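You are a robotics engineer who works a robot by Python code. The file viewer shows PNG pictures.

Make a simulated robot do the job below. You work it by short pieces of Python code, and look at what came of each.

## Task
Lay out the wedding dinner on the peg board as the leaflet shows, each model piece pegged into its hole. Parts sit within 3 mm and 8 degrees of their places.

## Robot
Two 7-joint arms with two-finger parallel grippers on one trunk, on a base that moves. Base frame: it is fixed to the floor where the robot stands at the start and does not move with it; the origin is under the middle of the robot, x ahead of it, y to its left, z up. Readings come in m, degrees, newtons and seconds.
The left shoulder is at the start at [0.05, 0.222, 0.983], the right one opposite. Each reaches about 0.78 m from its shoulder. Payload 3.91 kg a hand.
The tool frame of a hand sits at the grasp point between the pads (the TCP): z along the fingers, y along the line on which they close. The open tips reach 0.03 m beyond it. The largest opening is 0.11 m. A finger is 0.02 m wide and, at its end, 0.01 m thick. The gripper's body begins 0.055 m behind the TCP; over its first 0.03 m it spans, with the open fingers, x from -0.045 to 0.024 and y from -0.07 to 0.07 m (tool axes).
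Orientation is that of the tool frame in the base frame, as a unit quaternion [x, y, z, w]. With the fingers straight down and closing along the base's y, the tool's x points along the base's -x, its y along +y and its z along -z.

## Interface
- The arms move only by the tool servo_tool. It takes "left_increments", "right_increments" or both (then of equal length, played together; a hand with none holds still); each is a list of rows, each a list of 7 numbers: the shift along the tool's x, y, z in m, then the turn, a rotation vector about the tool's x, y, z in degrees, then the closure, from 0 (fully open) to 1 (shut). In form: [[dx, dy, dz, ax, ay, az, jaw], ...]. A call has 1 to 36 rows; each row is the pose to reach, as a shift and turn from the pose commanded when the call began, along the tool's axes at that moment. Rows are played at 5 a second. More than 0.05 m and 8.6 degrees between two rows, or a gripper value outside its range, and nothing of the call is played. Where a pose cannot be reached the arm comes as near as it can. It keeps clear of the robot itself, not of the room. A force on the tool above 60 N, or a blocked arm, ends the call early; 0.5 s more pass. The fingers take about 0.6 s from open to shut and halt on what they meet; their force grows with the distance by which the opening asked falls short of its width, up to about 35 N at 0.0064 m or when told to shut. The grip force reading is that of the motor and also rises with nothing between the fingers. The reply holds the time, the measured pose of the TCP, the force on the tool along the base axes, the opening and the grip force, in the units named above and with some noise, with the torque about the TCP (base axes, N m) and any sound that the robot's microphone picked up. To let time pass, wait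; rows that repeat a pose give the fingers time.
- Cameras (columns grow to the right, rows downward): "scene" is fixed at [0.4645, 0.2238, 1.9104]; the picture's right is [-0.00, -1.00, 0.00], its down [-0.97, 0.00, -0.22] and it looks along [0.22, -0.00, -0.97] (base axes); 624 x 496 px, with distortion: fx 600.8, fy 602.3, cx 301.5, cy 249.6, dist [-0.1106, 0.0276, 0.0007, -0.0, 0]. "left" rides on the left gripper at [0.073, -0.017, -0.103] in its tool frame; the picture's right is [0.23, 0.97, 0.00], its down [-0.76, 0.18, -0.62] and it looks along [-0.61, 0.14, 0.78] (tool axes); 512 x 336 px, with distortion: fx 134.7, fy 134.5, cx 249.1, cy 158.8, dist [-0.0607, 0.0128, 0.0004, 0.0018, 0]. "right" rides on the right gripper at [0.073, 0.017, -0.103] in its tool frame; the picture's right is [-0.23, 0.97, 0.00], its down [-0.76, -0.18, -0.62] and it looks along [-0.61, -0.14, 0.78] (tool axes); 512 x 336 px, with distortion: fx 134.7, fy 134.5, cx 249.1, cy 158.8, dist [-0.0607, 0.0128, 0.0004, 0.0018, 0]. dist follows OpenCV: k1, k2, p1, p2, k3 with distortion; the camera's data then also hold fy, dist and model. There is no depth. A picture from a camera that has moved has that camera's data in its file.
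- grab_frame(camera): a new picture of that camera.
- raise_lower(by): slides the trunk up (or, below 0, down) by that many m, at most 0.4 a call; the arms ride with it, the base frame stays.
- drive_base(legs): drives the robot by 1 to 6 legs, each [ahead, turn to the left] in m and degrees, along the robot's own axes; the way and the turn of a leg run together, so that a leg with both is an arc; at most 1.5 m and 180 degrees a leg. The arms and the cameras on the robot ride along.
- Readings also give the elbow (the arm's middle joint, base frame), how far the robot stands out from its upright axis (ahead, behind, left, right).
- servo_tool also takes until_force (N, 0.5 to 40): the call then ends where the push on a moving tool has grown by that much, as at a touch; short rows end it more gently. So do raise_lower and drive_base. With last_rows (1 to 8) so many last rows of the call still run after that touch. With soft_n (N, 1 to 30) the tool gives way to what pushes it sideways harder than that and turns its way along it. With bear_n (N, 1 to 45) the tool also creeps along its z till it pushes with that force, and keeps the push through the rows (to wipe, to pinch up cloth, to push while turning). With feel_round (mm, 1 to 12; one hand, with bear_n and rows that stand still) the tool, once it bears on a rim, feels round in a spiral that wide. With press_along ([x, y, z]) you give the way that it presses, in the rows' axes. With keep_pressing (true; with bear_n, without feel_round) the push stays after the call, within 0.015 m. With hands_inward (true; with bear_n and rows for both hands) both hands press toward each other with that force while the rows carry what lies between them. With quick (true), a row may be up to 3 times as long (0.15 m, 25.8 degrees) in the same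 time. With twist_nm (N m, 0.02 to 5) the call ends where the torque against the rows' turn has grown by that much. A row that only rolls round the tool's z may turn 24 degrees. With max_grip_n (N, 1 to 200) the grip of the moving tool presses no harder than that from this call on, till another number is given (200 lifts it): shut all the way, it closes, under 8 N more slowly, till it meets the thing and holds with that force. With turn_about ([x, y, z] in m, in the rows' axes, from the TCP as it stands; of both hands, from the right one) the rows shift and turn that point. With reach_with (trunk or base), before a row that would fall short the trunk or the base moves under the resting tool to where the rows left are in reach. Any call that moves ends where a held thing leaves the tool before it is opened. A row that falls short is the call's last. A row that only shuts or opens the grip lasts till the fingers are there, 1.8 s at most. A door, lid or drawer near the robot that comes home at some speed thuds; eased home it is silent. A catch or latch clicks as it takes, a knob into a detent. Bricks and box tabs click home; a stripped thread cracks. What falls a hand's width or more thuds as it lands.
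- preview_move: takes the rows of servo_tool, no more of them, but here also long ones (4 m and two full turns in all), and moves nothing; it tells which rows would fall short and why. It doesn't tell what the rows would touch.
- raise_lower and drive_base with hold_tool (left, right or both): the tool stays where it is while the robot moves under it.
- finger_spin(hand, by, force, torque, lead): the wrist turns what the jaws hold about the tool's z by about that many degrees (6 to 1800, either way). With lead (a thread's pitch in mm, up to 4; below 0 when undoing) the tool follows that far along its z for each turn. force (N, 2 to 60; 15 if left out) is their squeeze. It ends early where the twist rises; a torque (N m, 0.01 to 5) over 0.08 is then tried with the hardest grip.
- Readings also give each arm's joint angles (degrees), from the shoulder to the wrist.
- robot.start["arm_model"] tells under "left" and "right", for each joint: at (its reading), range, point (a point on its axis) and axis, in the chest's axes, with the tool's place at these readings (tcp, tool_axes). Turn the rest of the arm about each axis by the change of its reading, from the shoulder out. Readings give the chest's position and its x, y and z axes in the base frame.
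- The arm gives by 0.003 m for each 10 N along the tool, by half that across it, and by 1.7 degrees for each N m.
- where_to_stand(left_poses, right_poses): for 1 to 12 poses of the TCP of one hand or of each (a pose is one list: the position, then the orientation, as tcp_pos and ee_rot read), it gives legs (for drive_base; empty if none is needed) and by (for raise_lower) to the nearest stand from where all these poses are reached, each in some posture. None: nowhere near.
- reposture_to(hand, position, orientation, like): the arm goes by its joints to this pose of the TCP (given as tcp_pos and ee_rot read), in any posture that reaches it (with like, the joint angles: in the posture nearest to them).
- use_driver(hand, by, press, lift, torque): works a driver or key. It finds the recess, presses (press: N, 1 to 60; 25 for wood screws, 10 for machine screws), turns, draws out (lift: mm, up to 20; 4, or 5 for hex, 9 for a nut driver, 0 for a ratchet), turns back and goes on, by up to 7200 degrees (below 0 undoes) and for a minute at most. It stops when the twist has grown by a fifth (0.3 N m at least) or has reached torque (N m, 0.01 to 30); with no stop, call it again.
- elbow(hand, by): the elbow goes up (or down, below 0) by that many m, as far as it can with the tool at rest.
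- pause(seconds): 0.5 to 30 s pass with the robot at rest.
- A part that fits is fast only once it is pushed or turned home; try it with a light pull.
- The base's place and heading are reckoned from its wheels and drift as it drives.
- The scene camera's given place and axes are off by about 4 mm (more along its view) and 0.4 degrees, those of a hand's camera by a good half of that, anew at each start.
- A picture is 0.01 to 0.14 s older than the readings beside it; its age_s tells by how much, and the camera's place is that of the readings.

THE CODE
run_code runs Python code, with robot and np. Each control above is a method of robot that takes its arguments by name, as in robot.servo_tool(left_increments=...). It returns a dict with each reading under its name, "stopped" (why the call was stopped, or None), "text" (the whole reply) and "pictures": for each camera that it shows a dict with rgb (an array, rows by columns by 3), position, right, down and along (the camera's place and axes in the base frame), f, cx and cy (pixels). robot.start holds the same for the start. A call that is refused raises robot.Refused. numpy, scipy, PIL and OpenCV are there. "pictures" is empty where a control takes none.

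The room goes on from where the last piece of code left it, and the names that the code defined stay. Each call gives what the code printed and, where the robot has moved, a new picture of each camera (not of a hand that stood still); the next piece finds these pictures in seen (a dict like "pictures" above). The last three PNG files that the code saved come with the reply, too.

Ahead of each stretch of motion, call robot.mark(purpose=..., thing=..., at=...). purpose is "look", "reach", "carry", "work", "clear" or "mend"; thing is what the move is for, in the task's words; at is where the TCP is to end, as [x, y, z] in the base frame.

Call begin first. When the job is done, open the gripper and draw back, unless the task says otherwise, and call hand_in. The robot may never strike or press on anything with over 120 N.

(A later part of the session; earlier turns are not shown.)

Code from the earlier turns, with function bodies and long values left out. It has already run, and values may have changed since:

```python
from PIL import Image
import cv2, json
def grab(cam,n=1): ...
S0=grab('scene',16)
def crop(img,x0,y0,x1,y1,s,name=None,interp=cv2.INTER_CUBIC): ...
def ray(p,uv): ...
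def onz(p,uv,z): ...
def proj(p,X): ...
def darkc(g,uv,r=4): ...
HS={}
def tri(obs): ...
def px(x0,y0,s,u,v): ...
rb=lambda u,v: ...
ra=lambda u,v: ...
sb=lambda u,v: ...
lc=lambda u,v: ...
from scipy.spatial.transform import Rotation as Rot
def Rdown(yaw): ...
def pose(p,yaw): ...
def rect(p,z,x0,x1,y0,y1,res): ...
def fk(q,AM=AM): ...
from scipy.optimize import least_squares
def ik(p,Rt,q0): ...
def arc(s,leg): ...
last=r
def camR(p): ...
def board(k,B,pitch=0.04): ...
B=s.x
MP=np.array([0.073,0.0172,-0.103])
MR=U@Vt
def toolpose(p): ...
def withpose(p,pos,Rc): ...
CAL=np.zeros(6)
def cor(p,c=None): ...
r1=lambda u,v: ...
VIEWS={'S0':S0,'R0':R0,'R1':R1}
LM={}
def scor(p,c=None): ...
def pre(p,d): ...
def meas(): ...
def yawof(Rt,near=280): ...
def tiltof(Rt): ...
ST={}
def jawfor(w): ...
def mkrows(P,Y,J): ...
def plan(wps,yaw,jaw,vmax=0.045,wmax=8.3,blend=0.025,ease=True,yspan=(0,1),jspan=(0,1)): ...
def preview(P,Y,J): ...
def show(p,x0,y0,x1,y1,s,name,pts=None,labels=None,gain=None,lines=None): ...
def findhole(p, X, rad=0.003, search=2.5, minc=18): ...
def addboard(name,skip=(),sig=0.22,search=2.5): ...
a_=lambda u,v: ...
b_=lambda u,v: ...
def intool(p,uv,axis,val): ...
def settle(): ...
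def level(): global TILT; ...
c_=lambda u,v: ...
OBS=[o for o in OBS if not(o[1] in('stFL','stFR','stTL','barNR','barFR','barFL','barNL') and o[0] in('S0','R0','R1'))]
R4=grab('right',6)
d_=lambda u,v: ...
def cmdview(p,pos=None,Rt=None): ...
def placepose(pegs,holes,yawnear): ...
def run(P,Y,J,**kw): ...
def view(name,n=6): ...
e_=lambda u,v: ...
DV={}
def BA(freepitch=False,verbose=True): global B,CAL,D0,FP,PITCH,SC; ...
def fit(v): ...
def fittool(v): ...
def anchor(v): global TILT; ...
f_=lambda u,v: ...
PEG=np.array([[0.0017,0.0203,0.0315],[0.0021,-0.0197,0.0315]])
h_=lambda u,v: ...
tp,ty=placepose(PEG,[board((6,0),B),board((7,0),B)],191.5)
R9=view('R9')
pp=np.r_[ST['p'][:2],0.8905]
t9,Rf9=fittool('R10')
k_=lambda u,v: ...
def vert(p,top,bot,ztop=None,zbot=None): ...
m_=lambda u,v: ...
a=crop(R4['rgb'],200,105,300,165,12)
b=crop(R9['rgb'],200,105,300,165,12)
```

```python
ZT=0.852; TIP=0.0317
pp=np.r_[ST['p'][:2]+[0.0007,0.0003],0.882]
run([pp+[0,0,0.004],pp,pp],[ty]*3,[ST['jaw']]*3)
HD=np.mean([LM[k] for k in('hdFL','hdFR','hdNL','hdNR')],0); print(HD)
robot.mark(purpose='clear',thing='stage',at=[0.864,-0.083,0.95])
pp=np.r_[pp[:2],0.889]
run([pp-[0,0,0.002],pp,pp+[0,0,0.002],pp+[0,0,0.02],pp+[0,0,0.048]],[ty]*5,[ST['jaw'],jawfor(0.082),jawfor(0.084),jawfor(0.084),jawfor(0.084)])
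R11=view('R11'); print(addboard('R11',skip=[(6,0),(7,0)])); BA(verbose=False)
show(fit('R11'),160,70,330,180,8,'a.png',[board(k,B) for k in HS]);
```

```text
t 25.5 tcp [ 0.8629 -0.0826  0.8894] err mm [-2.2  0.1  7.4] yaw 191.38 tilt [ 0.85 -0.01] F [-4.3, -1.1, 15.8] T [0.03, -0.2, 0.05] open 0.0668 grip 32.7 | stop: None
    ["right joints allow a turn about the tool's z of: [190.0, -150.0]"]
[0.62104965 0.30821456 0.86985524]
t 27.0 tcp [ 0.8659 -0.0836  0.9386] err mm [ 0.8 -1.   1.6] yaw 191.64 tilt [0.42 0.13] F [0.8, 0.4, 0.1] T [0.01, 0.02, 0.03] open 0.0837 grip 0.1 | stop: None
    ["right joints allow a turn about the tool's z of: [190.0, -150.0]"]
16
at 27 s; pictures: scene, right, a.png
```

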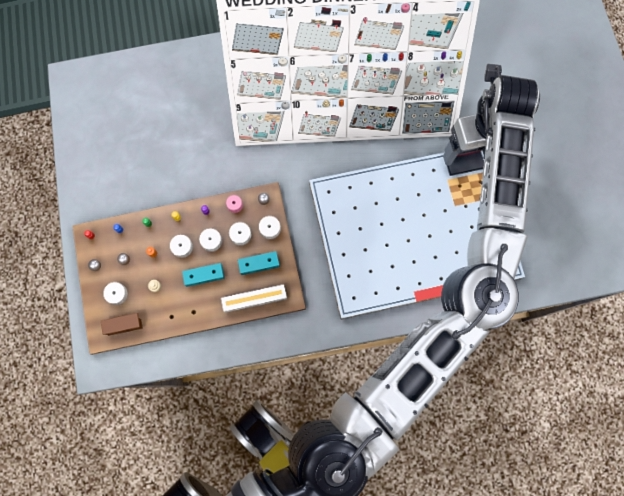

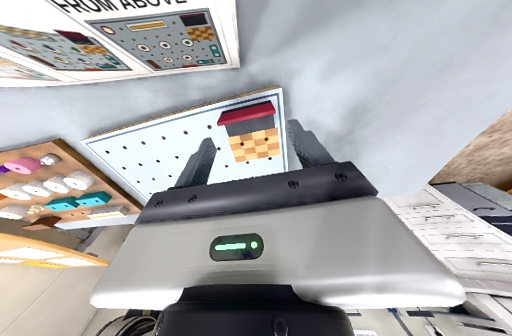

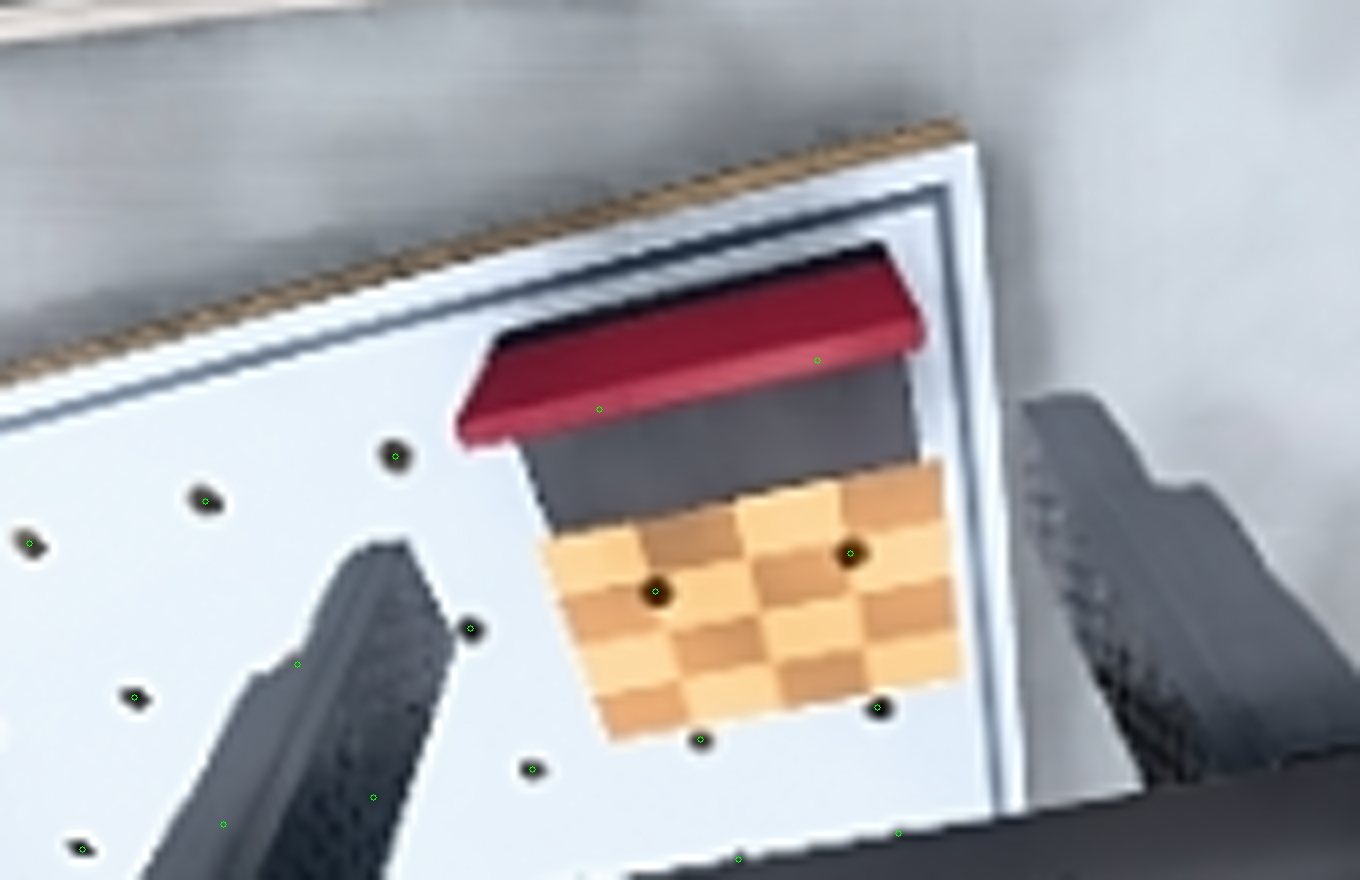

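```python
n_=lambda u,v:px(160,70,8,u,v)
def buv(X):
    a=np.radians(B[3]); d=np.atleast_2d(X)-B[:3]
    return np.c_[3.5+(d[:,0]*np.sin(a)-d[:,1]*np.cos(a))/0.04,2.5-(d[:,0]*np.cos(a)+d[:,1]*np.sin(a))/0.04,d[:,2]*1e3]
for u9,u11 in [(m_(941,257),n_(883,242)),(m_(440,368),n_(499,332))]:
    print(buv(onz(fit('R11'),u11,B[2])).round(3))
anchor('R11')
robot.mark(purpose='reach',thing='head table',at=[HD[0],HD[1],0.887])
hov=np.r_[HD[:2],0.918]
PL=plan([[0.84,-0.04,0.955],np.r_[HD[:2]+[0.01,-0.016],0.955],hov],281.4,jawfor(0.044),yspan=(0,0.92),jspan=(0.1,0.7)); print(len(PL[0]),preview(*PL))
run(*PL); print(last['right_joint angles'],last['right_elbow'])
R12=view('R12'); print(addboard('R12',skip=[(6,0),(7,0)]))
show(cor(R12),140,20,360,200,6,'a.png',list(LM.values())+[board(k,B) for k in HS]);
```

```text
[[ 7.355 -0.438  0.   ]]
[[ 5.672 -0.439  0.   ]]
anchor shift mm [-0.17 -1.5   1.95] turn [-0.08 -0.3  -0.17]
14 every row is in reach
t 30.3 tcp [0.6213 0.3079 0.918 ] err mm [ 0.3 -0.3 -0. ] yaw 281.6 tilt [-0.    0.23] F [-0.8, -0.3, -0.1] T [-0.04, 0.02, 0.01] open 0.0446 grip 0.0 | stop: None
    ["right joints allow a turn about the tool's z of: [180.0, -160.0]"]
[100.6, 84.0, -100.2, 132.5, -88.9, 89.2, -8.9] [0.6142, 0.0144, 1.1101]
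0
at 30 s; pictures: scene, right, a.png
```

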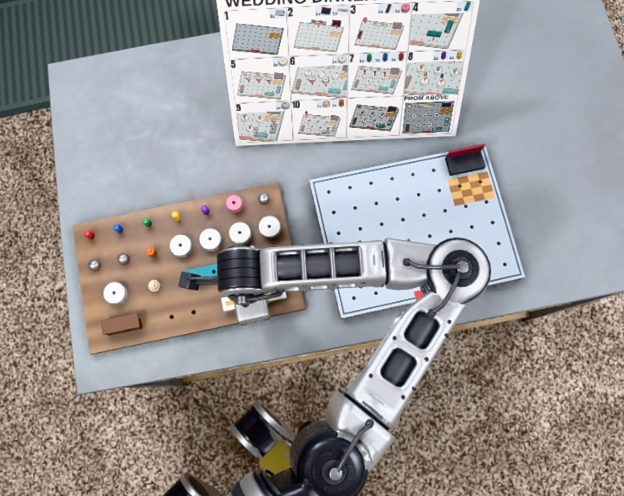

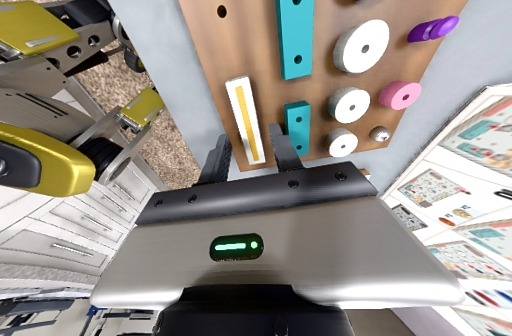

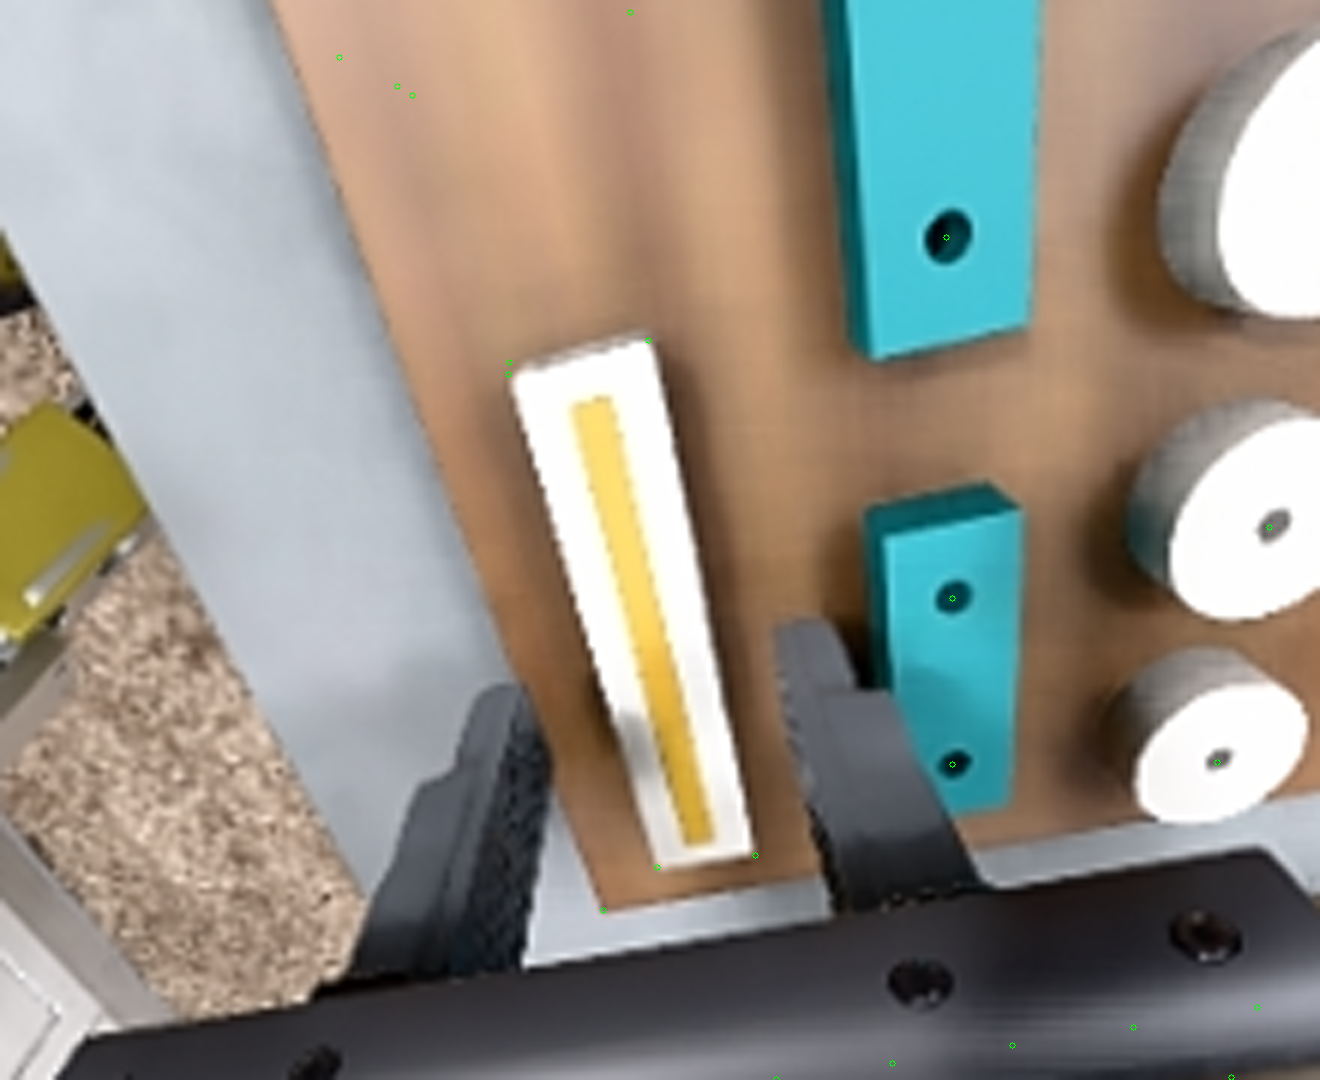

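```python
def addlm(name,keys,rad=0.003,sig=0.2,search=2.5):
    p=cor(VIEWS[name]); got=[]
    for k in keys:
        if any(o[0]==name and o[1]==k for o in OBS): continue
        o=findhole(p,LM[k],rad,search=search)
        if o is not None: OBS.append((name,k,o,sig)); got.append(k)
    return got
print(addlm('R12',['tA_L','tA_R','tB_L','tB_R','w1','w2','w3','w4']))
o_=lambda u,v:px(140,20,6,u,v)
for k,uv in [('hdNL',(510,375)),('hdFL',(651,340)),('hdFR',(753,853)),('hdNR',(663,869)),('trNR',(603,912))]: OBS.append(('R12',k,o_(*uv),0.35))
OBS=[o for o in OBS if not(o[1] in('hdNL','hdFL','hdFR','hdNR','trNR') and o[0] in('S0','R0','R1'))]
gp=R12['rgb'].mean(2); OBS.append(('R12','pink',darkc(gp,np.array([406,97.]),3),0.25))
BA()
for k in ('hdFL','hdFR','hdNL','hdNR','pink','tA_L','tA_R','tB_L','tB_R','w1','w2','w3','w4'): print(k,LM[k].round(4))
HD=np.mean([LM[k] for k in('hdFL','hdFR','hdNL','hdNR')],0); d=(LM['hdFR']+LM['hdNR']-LM['hdFL']-LM['hdNL']); yw=360+np.degrees(np.arctan2(d[1],d[0])); print(HD,yw)
anchor('R12')
def grasp(xy,z,yaw,width,squeeze=0.009,jaw_open=None):
    tgt=np.r_[xy[:2],z]; z0=ST['p'][2]-z
    fr=[0.7,0.3,0.08,0.0] if z0<0.04 else [0.8,0.5,0.22,0.06,0.0]
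    P=[tgt+[0,0,z0*f] for f in fr]+[tgt,tgt]; jo=ST['jaw'] if jaw_open is None else jaw_open
    jc=jawfor(width-squeeze); J=[jo]*len(fr)+[jawfor(width+0.001),jc]
    P.append(tgt); J.append(jc)
    return run(P,[yaw]*len(P),J)
grasp(HD,0.8877,yw,0.024)
R13=view('R13'); show(cor(R13),170,40,330,200,7,'a.png',[LM[k] for k in('hdFL','hdFR','hdNL','hdNR')]);
```

```text
['tA_R', 'tB_L', 'tB_R', 'w2', 'w3', 'w4']
CAL mm [-0.89 -0.33 -0.47] deg [-0.285 -0.097  0.062] +- [0.41 0.26 1.4 ] [0.04 0.05 0.08] FP [ 9.3 29.1  0.5  0.2  0.4]
B [ 0.7446  0.0151  0.8554 11.2118] +- [0.0003 0.0002 0.0014 0.0779] pitch 0.04
{'S0': 0.25, 'R0': 0.21, 'R1': 0.44, 'R2': 0.17, 'R3': 0.38, 'R4': 0.45, 'R5': 0.26, 'R6': 0.1, 'R7': 0.07, 'R8': 0.18, 'R9': 0.24, 'R10': 0.21, 'R11': 0.37, 'R12': 0.08, 'fing': 0.41}
R5 [-0.07 -0.26  0.04] [-0.14 -0.08 -0.01]
R6 [ 0.12 -0.33 -0.41] [-0.13 -0.06 -0.03]
R7 [-0.01 -0.42  0.09] [-0.04 -0.01  0.12]
R8 [0.28 0.12 0.16] [-0.05 -0.07  0.04]
R9 [0.14 0.27 0.14] [-0.06 -0.07  0.03]
R10 [ 0.49  0.38 -0.63] [-0.11 -0.11 -0.11]
R11 [-0.75 -0.11  0.28] [-0.21  0.13  0.  ]
R12 [ 0.12 -0.08 -0.56] [0.01 0.06 0.  ]
hdFL [0.6223 0.365  0.869 ]
hdFR [0.6433 0.2578 0.8725]
hdNL [0.5986 0.3608 0.8692]
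hdNR [0.6216 0.2488 0.8668]
pink [0.7942 0.3443 0.8702]
tA_L [0.6605 0.4179 0.8706]
tA_R [0.6682 0.3785 0.8704]
tB_L [0.6799 0.3198 0.8704]
tB_R [0.6872 0.2805 0.8708]
w1 [0.7177 0.4393 0.8701]
w2 [0.728  0.3861 0.8705]
w3 [0.7381 0.3333 0.8706]
w4 [0.7487 0.2803 0.87  ]
[0.62145933 0.30809757 0.86939882] 281.3527057570412
anchor shift mm [ 0.29 -0.33 -0.57] turn [0.24 0.06 0.2 ]
t 32.2 tcp [0.6208 0.3089 0.8881] err mm [-0.6  0.8  0.4] yaw 281.08 tilt [0.11 0.31] F [-0.6, 0.0, -0.2] T [-0.03, -0.02, 0.04] open 0.0227 grip 28.3 | stop: None
    ["right joints allow a turn about the tool's z of: [180.0, -160.0]"]
at 32 s; pictures: scene, right, a.png
```

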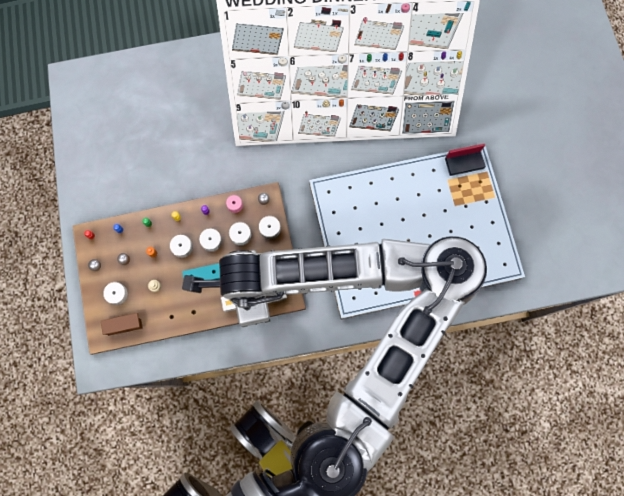

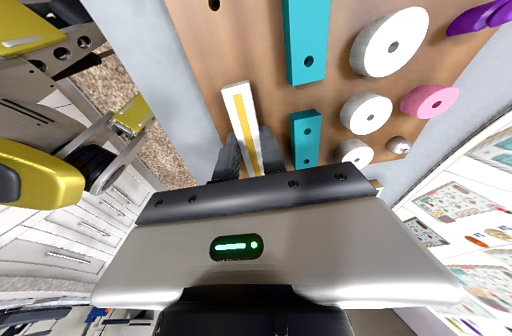

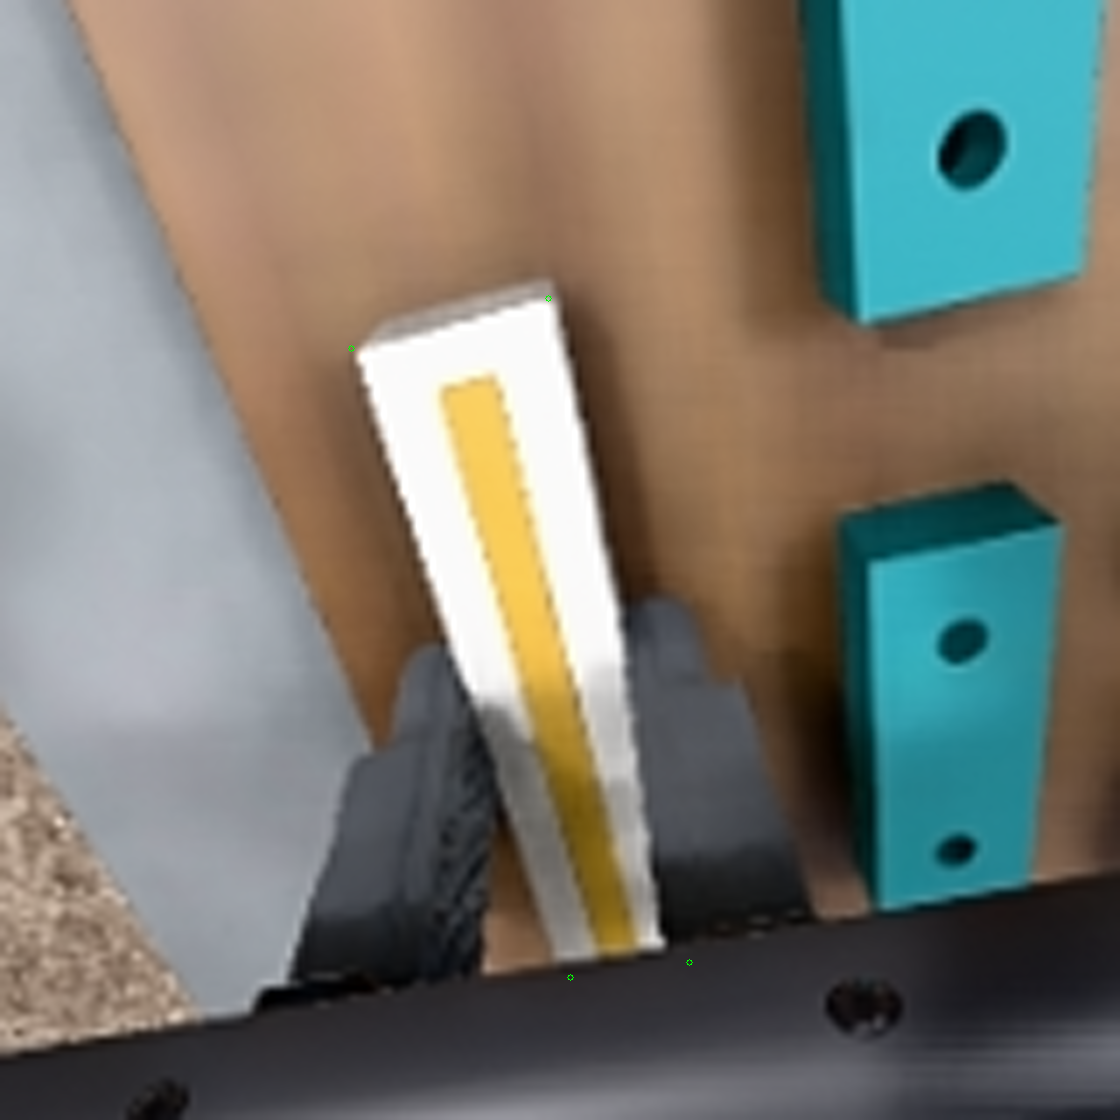

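```python
from scipy.ndimage import map_coordinates
def toolcam(p): return withpose(p,MP+CAL[:3],Rot.from_rotvec(CAL[3:]).as_matrix()@MR)
def edgefit(p,model,x0,search=(2.5,1.5,1.2),prior=None,ming=6,draw=None):
    img=np.asarray(p['rgb'],float); x=np.array(x0,float)
    for sr in search:
        Pm,Tm=model(x); uv=proj(p,Pm); tn=proj(p,Pm+Tm*1e-4)-uv; tn/=np.linalg.norm(tn,axis=1,keepdims=True); n=np.c_[-tn[:,1],tn[:,0]]
        s=np.arange(-sr-1.5,sr+1.51,0.125); Q=uv[:,None]+n[:,None]*s[None,:,None]
        prof=np.mean([np.stack([map_coordinates(img[...,c],[Q[...,1]+tn[:,1:]*k,Q[...,0]+tn[:,:1]*k],order=3,mode='nearest') for c in range(3)],-1) for k in(-0.6,0,0.6)],0)
        gr=np.linalg.norm(np.gradient(prof,axis=1),axis=2)/0.125/np.sqrt(3); gr2=np.where(np.abs(s)<=sr,gr,0); im=gr2.argmax(1); gm=gr2.max(1)
        w=np.clip(gr-0.5*gm[:,None],0,None)*(np.abs(s[None]-s[im][:,None])<=1.0); off=(w*s).sum(1)/np.maximum(w.sum(1),1e-9)
        ok=(gm>ming)&(np.abs(s[im])<sr-0.05); E=uv+n*off[:,None]
        def f(xx):
            r_=((proj(p,model(xx)[0])-E)*n).sum(1)[ok]/0.25
            return r_ if prior is None else np.r_[r_,(xx-x0)/np.array(prior)]
        so=least_squares(f,x,loss='soft_l1',x_scale='jac'); x=so.x
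    rms=np.sqrt(np.mean((so.fun[:ok.sum()]*0.25)**2))
    if draw:
        x0_,y0_,x1_,y1_,sc_,nm=draw; a=crop(img,x0_,y0_,x1_,y1_,sc_).copy()
        for u in proj(p,model(x)[0]): cv2.circle(a,(int(round((u[0]-x0_+.5)*sc_-.5)),int(round((u[1]-y0_+.5)*sc_-.5))),2,(0,255,0),-1)
        for u in E[ok]: cv2.circle(a,(int(round((u[0]-x0_+.5)*sc_-.5)),int(round((u[1]-y0_+.5)*sc_-.5))),1,(255,0,255),-1)
        Image.fromarray(a).save(nm)
    return x,rms,int(ok.sum())
def segs(S,x,z):
    # S: list of ((x0,y0),(x1,y1),n) in the part's frame; x=(cx,cy,angle deg)
    a=np.radians(x[2]); M=np.array([[np.cos(a),-np.sin(a)],[np.sin(a),np.cos(a)]]); P=[];T=[]
    for s in S:
        A,Bb,n=np.array(s[0]),np.array(s[1]),s[2]; zz=z if len(s)<4 else s[3]
        P.append(np.c_[np.linspace(A,Bb,n)@M.T+x[:2],np.full(n,zz)]); T.append(np.tile(np.r_[M@(Bb-A)/np.linalg.norm(Bb-A),0],(n,1)))
    return np.vstack(P),np.vstack(T)
print(addlm('R13',['tA_R','tB_L','tB_R','w2','w3','pink'])); BA(verbose=False)
t13,Rf13=fittool('R13'); ztop=t13[2]-0.8703; print(t13,ztop)
def m_head(x):
    w=0.012+x[3]; L=0.056+x[3]
    return segs([((0.054,w),(-0.03,w),25),((0.054,-w),(0.005,-w),18),((L,-0.009),(L,0.009),8),((0.044,0.004),(-0.035,0.004),20),((0.044,-0.004),(-0.035,-0.004),20)],x,ztop)
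def m_head(x):
    w=0.012+x[3]; L=0.056+x[3]; s=x[4]
    return segs([((0.054,w),(-0.03,w),25),((0.054,-w),(0.005,-w),18),((L,-0.009),(L,0.009),8),((0.044,s),(-0.035,s),20),((0.044,-s),(-0.035,-s),20)],x,ztop)
xh,rms,n=edgefit(toolcam(R13),m_head,[0,0,0,0,0.0035],draw=(200,70,290,185,8,'a.png')); print(xh.round(5),rms,n)
def pegs2(x,half,z,ax=0):
    a=np.radians(x[2]+90*ax); d=np.array([np.cos(a),np.sin(a),0])*half; c=np.array([x[0],x[1],z]); return np.array([c+d,c-d])
PEG=pegs2(xh,0.04,t13[2]-ZT); print(PEG.round(4))
def carry(tp,ty,zc=0.935,gap=0.014,out=(0.004,0.011),blend=0.02,**kw):
    p0=ST['p'].copy(); y0=ST['yaw']; j=ST['jaw']
    pre_=[p0+[0,0,z] for z in out]; keep=ST['p']; ST['p']=pre_[-1]
    hov=tp+[0,0,gap]; up=np.r_[p0[:2],zc]; top=np.r_[hov[:2],zc]
    L=(zc-pre_[-1][2])+np.linalg.norm(top-up)+(zc-hov[2])
    P,Y,J=plan([up,top,hov],ty,j,blend=blend,yspan=((zc-pre_[-1][2])*0.7/L,1-(zc-hov[2])*0.7/L)); ST['p']=keep
    P=np.vstack([pre_,P]); Y=np.r_[[y0]*len(out),Y]; J=np.r_[[j]*len(out),J]
    txt=preview(P,Y,J)
    if 'every row' not in txt: print(txt); return None
    return run(P,Y,J,**kw)
anchor('R13'); HO=[board((2,0),B),board((4,0),B)]; tp,ty=placepose(PEG,HO,281.2); print(tp,ty)
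robot.mark(purpose='carry',thing='head table',at=tp.tolist())
carry(tp,ty,zc=0.945)
R14=view('R14'); print(addboard('R14',skip=[(6,0),(7,0),(2,0),(3,0),(4,0)])); BA(verbose=False)
def check(v,PEG,HO):
    t,Rf=fittool(v); W=t+np.atleast_2d(PEG)@Rf.T; HO=np.atleast_2d(HO)
    if len(HO)==2 and np.linalg.norm(W[0]-HO[0])>np.linalg.norm(W[0]-HO[1]): HO=HO[::-1]
    print('peg - hole mm',((W-HO)*1e3).round(2).tolist(),'view fit',(DV[v][:3]*1e3).round(2) if v in DV else None); return W-HO
check('R14',PEG,[board((2,0),B),board((4,0),B)])
show(fit('R14'),100,0,400,200,5,'b.png',[board(k,B) for k in HS]);
```

```text
['tA_R', 'tB_L', 'w2', 'w3']
[0.62099866 0.30894627 0.8878466 ] 0.0175465962788377
[-1.1300e-03  2.6000e-04  5.8686e-01 -1.0000e-05  3.9000e-03] 0.32157253864256075 84
[[ 0.0389  0.0007  0.0358]
 [-0.0411 -0.0002  0.0358]]
anchor shift mm [-0.46  0.85  0.15] turn [ 0.31 -0.1  -0.26]
[0.83830397 0.05522951 0.89125838] 281.80403685357555
t 34.3 tcp [0.7249 0.1915 0.9467] err mm [-113.4  136.2   41.5] yaw 281.56 tilt [-0.12  0.3 ] F [0.3, 0.0, -0.3] T [-0.02, 0.01, -0.04] open 0.0144 grip 0.1 | stop: stopped in row 9 (right hand): the held thing left the tool; the commanded pose is now the measured one
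    ["right joints allow a turn about the tool's z of: [210.0, -120.0]", 'stopped in row 9 (right hand): the held thing left the tool; the commanded pose is now the measured one']
7
peg - hole mm [[-113.93, 136.38, 55.93], [-114.26, 136.31, 55.5]] view fit [-0.28  0.03  0.2 ]
at 34 s; pictures: scene, right, a.png, b.png
```

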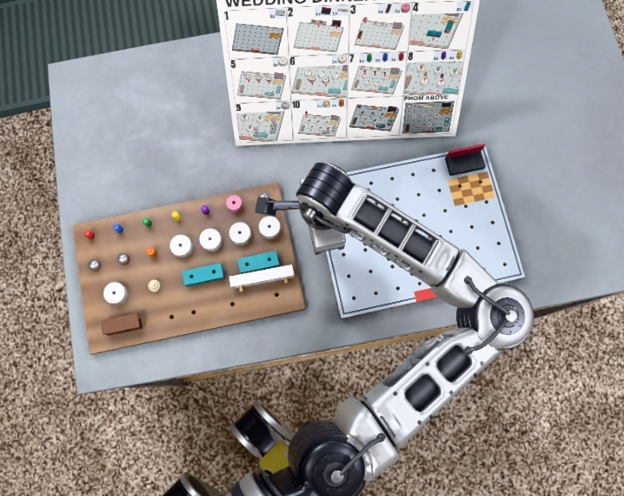

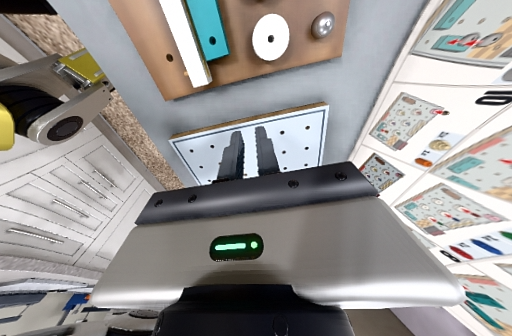

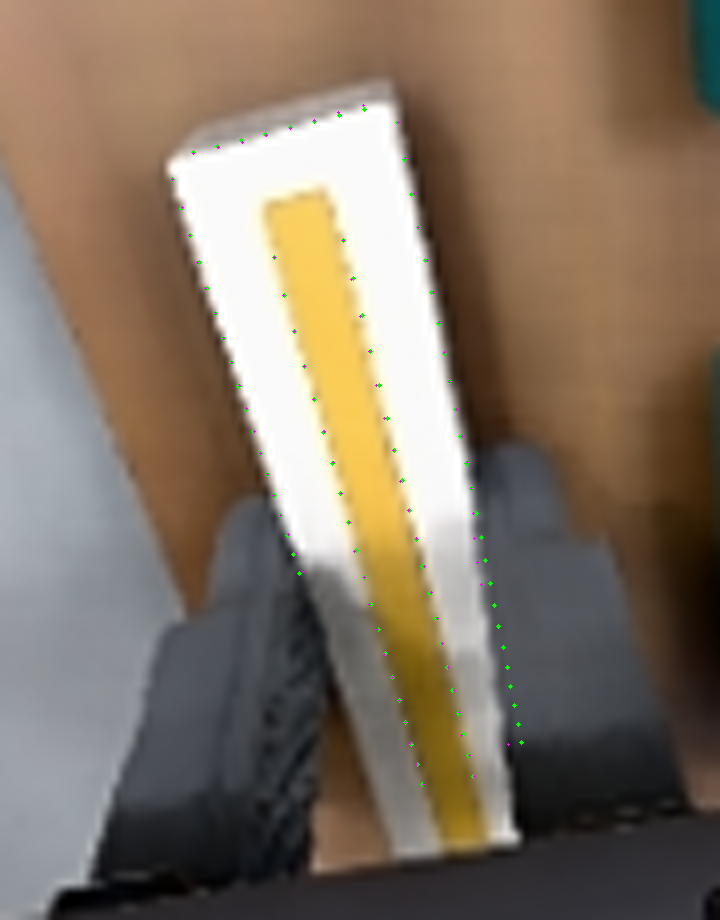

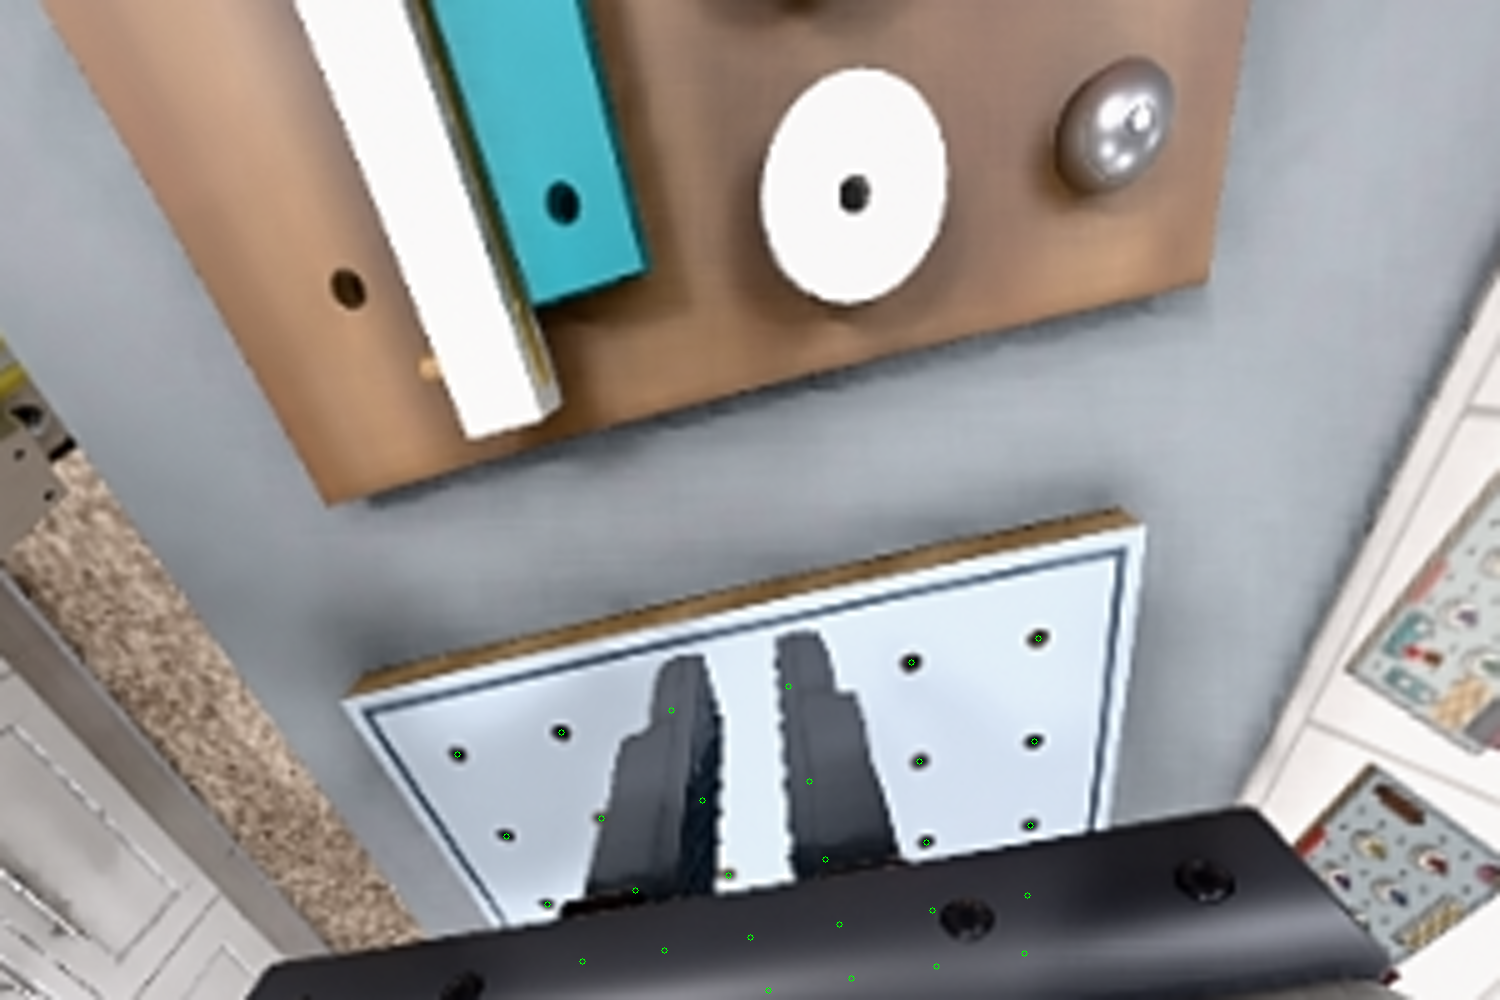

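```python
ST.update(p=ST['m'].copy(),R=ST['Rm'].copy(),yaw=yawof(ST['Rm'],281)); R14['cmd']=(ST['p'].copy(),ST['R'].copy())
print(last['text'])
S1=grab('scene',8); VIEWS['S1']=S1
p=scor(S1)
show(p,205,235,315,320,12,'a.png',[LM[k] for k in('tB_L','tB_R','tA_R','w4')])
show(fit('R14'),130,0,260,110,10,'b.png',[LM[k] for k in('tB_L','tB_R','tA_R','w4','trNR')])
d=np.abs(S1['rgb']-S0['rgb']).max(2); Image.fromarray(np.clip(cv2.resize(d[130:370,60:540],None,fx=3,fy=3)*3,0,255).astype(np.uint8)).save('c.png')
```

```text
t: 34.3
left_tcp_pos: [0.227, 0.721, 1.2851]
left_ee_rot: [-0.376, 0.926, -0.002, 0.001]
left_force: [-1.0, -0.5, -0.1]
left_torque: [-0.02, -0.01, 0.04]
left_opening: 0.11
left_grasp_force: 0.1
left_joint angles: [-9.2, 141.0, 49.4, 85.4, -35.6, 115.4, -143.4]
left_elbow: [-0.0208, 0.6746, 1.3383]
right_tcp_pos: [0.7239, 0.1901, 0.9468]
right_ee_rot: [0.632, 0.775, 0.001, -0.003]
right_force: [0.3, 0.0, -0.3]
right_torque: [-0.02, 0.01, -0.04]
right_opening: 0.0144
right_grasp_force: 0.1
right_joint angles: [105.1, 100.1, -96.0, 113.5, -88.4, 99.0, -43.7]
right_elbow: [0.5595, -0.0408, 1.092]
right joints allow a turn about the tool's z of: [210.0, -120.0]
trunk travel left (down, up): [-0.343, 0.139]
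robot x, y, heading: [0.18, 0.3179, 43.8]
stands out: [0.38, 0.293, 0.473, 0.572]
chest position: [0.1828, 0.3181, 1.1015]
chest axes: [[0.7175, 0.6965, -0.0001], [-0.6965, 0.7175, -0.0006], [-0.0003, 0.0005, 1.0]]
stopped in row 9 (right hand): the held thing left the tool; the commanded pose is now the measured one
at 34 s; pictures: a.png, b.png, c.png
```

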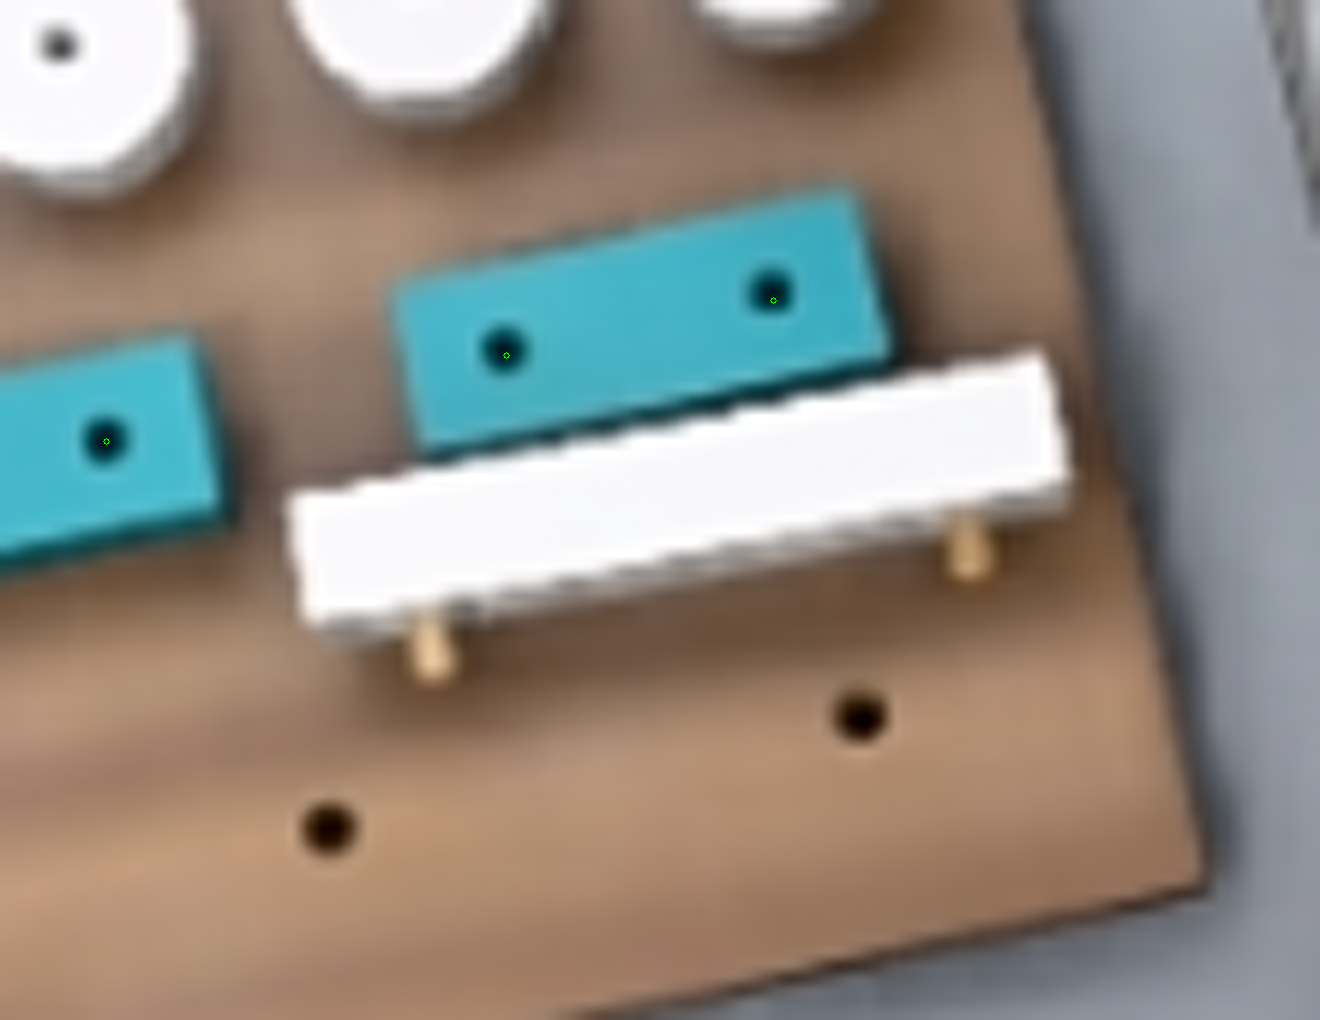

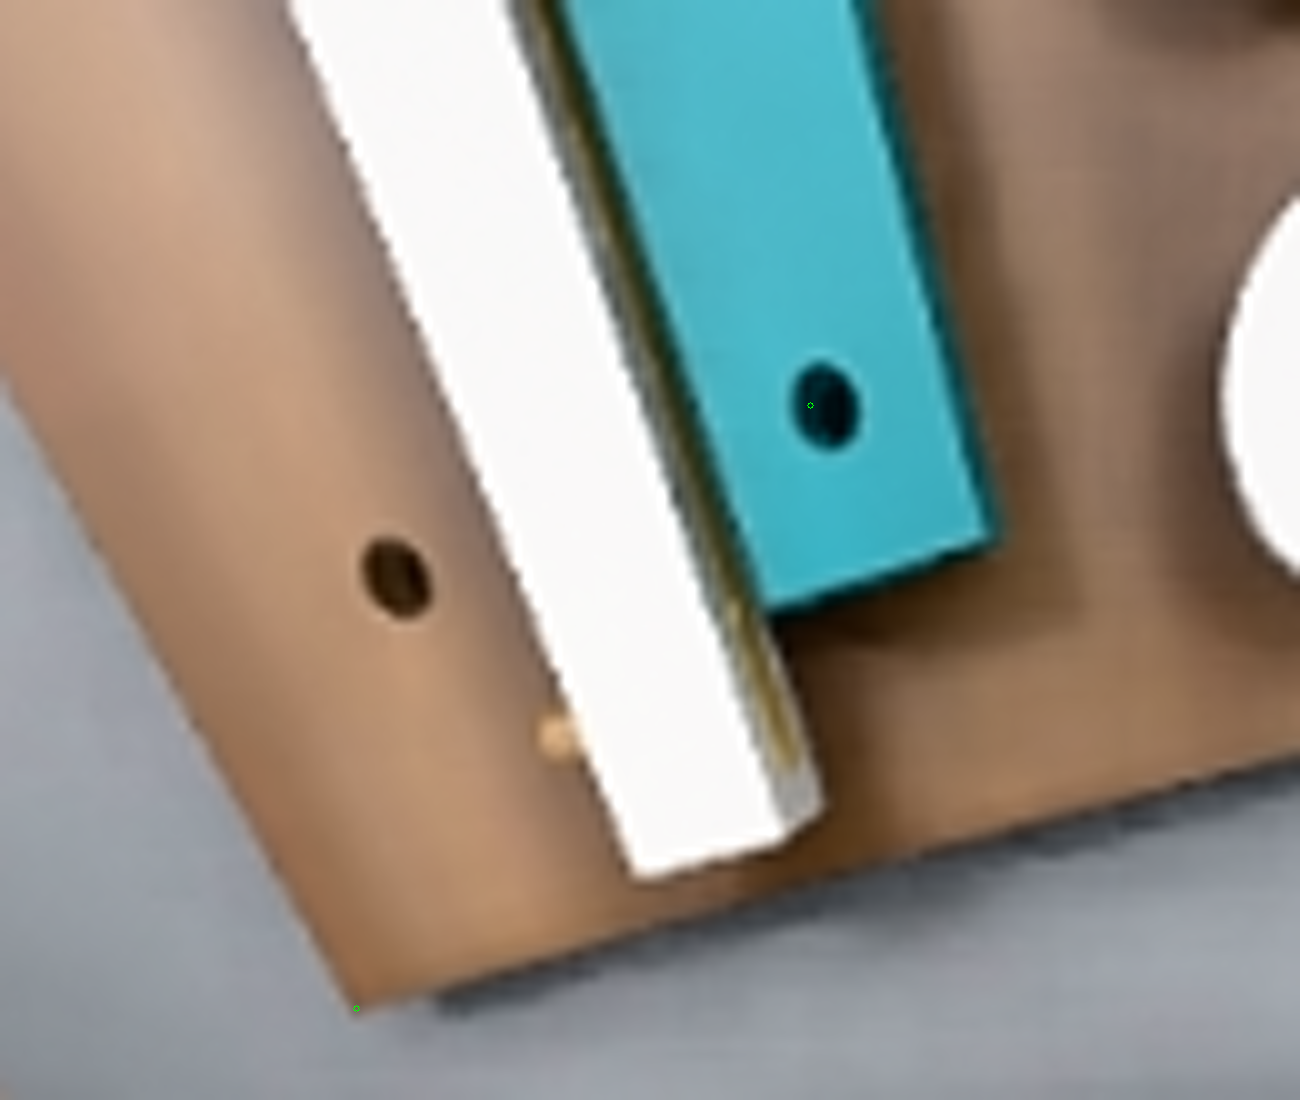

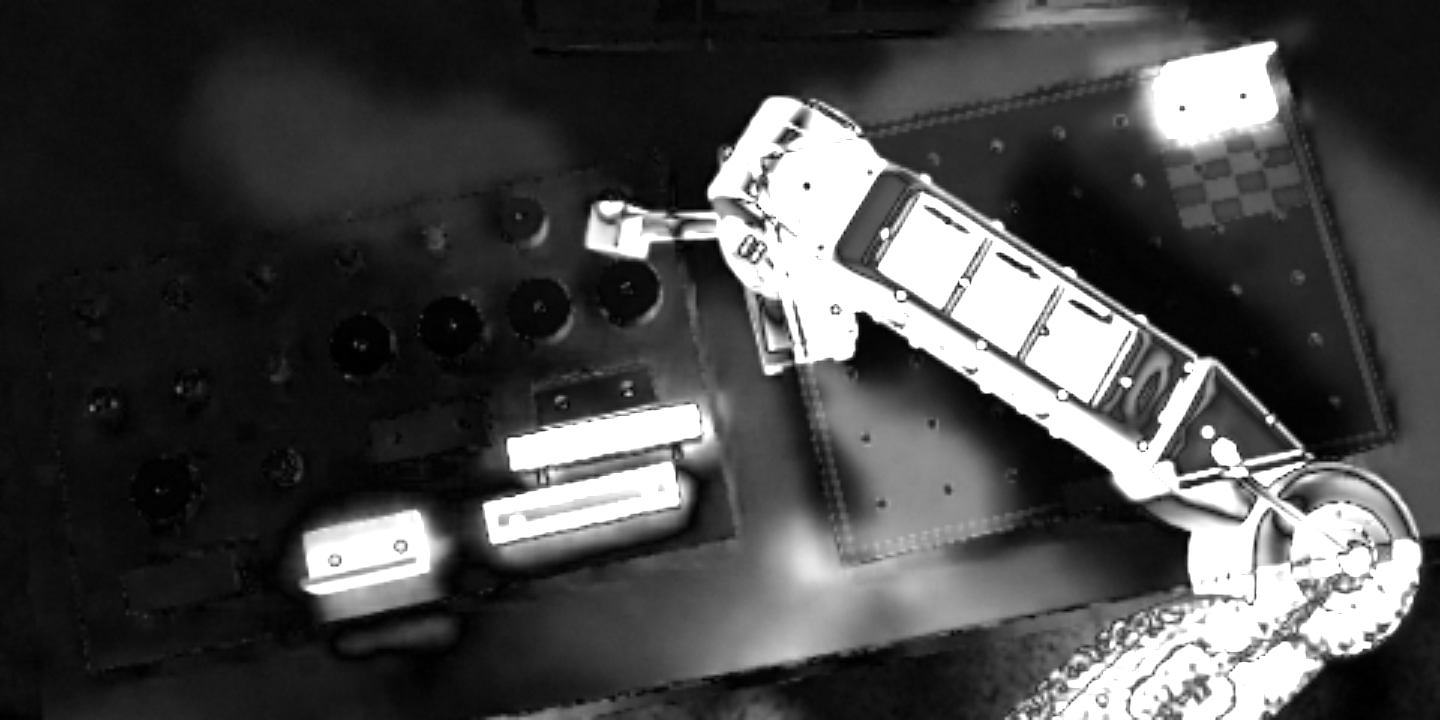

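```python
q_=lambda u,v:px(205,235,12,u,v); r_=lambda u,v:px(130,0,10,u,v)
gs1=S1['rgb'].mean(2); g14=R14['rgb'].mean(2); g13=R13['rgb'].mean(2)
ps=scor(S1); ph=fit('R14')
TA=np.radians(11.4); EU=np.array([np.sin(TA),-np.cos(TA),0]); EV=np.array([np.cos(TA),np.sin(TA),0])
hL=onz(ps,darkc(gs1,q_(328,828),4),ZT)[0]; hR=onz(ps,darkc(gs1,q_(860,716),4),ZT)[0]; hR2=onz(ph,darkc(g14,r_(397,578),7),ZT)[0]
print('holes',hL.round(4),hR.round(4),hR2.round(4),np.linalg.norm(hL-hR),np.degrees(np.arctan2(hR[0]-hL[0],hL[1]-hR[1])))
HC=(hL+hR)/2+(hR2-hR)*0.7; print(HC)
uv_=lambda X:(np.c_[(np.atleast_2d(X)-HC)@EU,(np.atleast_2d(X)-HC)@EV,np.atleast_2d(X)[:,2]-ZT]*1e3).round(1)
print('scene corners',uv_(onz(ps,[q_(286,495),q_(1043,348),q_(1071,480),q_(308,627)],ZT+0.024)))
print('hand corners',uv_(onz(ph,[r_(636,882),r_(787,838),r_(287,0),r_(503,0)],ZT+0.024)),uv_(onz(ph,[r_(825,803)],ZT)))
print('tri',uv_(tri([(ps,q_(1043,348)),(ph,r_(787,838))])[0]),uv_(tri([(ps,q_(1071,480)),(ph,r_(636,882))])[0]))
print('peg tips',uv_(onz(ps,[q_(436,687),q_(974,584)],ZT+0.012)),uv_(onz(ph,[r_(538,742),r_(555,712),r_(570,760)],ZT+0.012)))
print('tealB',uv_(onz(ps,[q_(419,451),q_(893,357)],ZT+0.0185)),uv_(onz(ph,[r_(770,610),r_(990,537)],ZT+0.0185)))
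print('old head corners',uv_([LM[k] for k in('hdFL','hdFR','hdNL','hdNR')]), uv_(onz(fit('R12'),[o_(510,375),o_(651,340),o_(753,853),o_(663,869)],0.8703)))
print('hole dia',np.linalg.norm(np.diff(onz(ph,[r_(361,572),r_(433,585)],ZT),axis=0)),np.linalg.norm(np.diff(onz(ph,[r_(392,537),r_(402,619)],ZT),axis=0)))
```

```text
holes [0.6131 0.3477 0.852 ] [0.6284 0.2692 0.852 ] [0.6293 0.2686 0.852 ] 0.07998106353659745 11.055902214309057
[0.62139662 0.30804814 0.852     ]
scene corners [[-35.1  45.   24. ]
 [ 77.1  42.5  24. ]
 [ 76.9  22.6  24. ]
 [-35.6  25.3  24. ]]
hand corners [[77.2 23.  24. ]
 [77.2 42.5 24. ]
 [ 3.  25.3 24. ]
 [ 7.6 44.1 24. ]] [[76.5 41.8  0. ]]
tri [[77.1 42.5 24. ]] [[77.1 22.7 23.3]]
peg tips [[-20.   14.8  12. ]
 [ 60.   12.7  12. ]] [[60.8 13.5 12. ]
 [58.4 17.1 12. ]
 [63.5 16.4 12. ]]
tealB [[-15.2  48.4  18.5]
 [ 55.4  47.   18.5]] [[55.6 47.9 18.5]
 [55.2 73.7 18.5]]
old head corners [[-55.7  12.1  17.1]
 [ 53.5  11.5  20.6]
 [-56.2 -12.   17.3]
 [ 58.1 -11.5  14.9]] [[-56.3 -11.9  18.3]
 [-55.8  12.2  18.3]
 [ 55.4  11.4  18.3]
 [ 55.4 -11.   18.3]]
hole dia 0.008683019096036198 0.008408767044358627
at 34 s; pictures: none, as the robot has not moved
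```

```python
def W(u,v,z): return np.r_[(HC+EU*u/1e3+EV*v/1e3)[:2],ZT+z/1e3]
robot.mark(purpose='mend',thing='head table (fallen on its side in the tray)',at=W(21,33.9,51.7).tolist())
hov=W(21,33.9,66)
PL=plan([np.r_[hov[:2]+[0.008,-0.012],0.942],hov],280.1,jawfor(0.031)); run(*PL)
R15=view('R15'); print(addlm('R15',['tA_R','tA_L','w2','w3','w4','pink'])); BA(verbose=False); print(DV['R15'])
def m_lying(x):
    w=x[3]; return segs([((-0.054,w),(0.02,w),25),((-0.054,-w),(0.01,-w),22),((-0.056-x[4],-0.007),(-0.056-x[4],0.007),8)],x,ZT+0.024)
def fitlying(v,u,v_,ang,name='a.png'):
    c=W(u,v_,0); x,rms,n=edgefit(fit(v),m_lying,[c[0],c[1],-78.6+ang,0.0097,0],prior=[1,1,100,0.001,0.0002],draw=(190,40,330,190,7,name))
    print('lying u,v',uv_([x[0],x[1],ZT])[0,:2],'angle',round(x[2]+78.6,2),'half',x[3:].round(5),round(rms,2),n); return x
xl=fitlying('R15',21,33.9,-1.3)
```

```text
t 36.0 tcp [0.6582 0.295  0.919 ] err mm [-0.5  0.8  1. ] yaw 279.9 tilt [ 0.03 -0.1 ] F [0.7, 0.2, 0.1] T [0.01, 0.02, -0.03] open 0.0308 grip 0.0 | stop: None
    ["right joints allow a turn about the tool's z of: [180.0, -150.0]"]
['tA_R', 'w2', 'w3', 'w4', 'pink']
[-6.10613562e-06 -1.92982945e-04 -3.47103300e-04 -5.28736281e-05
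  9.44930988e-04 -2.14867531e-04]
lying u,v [20.8 34. ] angle -1.6 half [0.00956 0.     ] 0.16 55
at 36 s; pictures: scene, right, a.png
```

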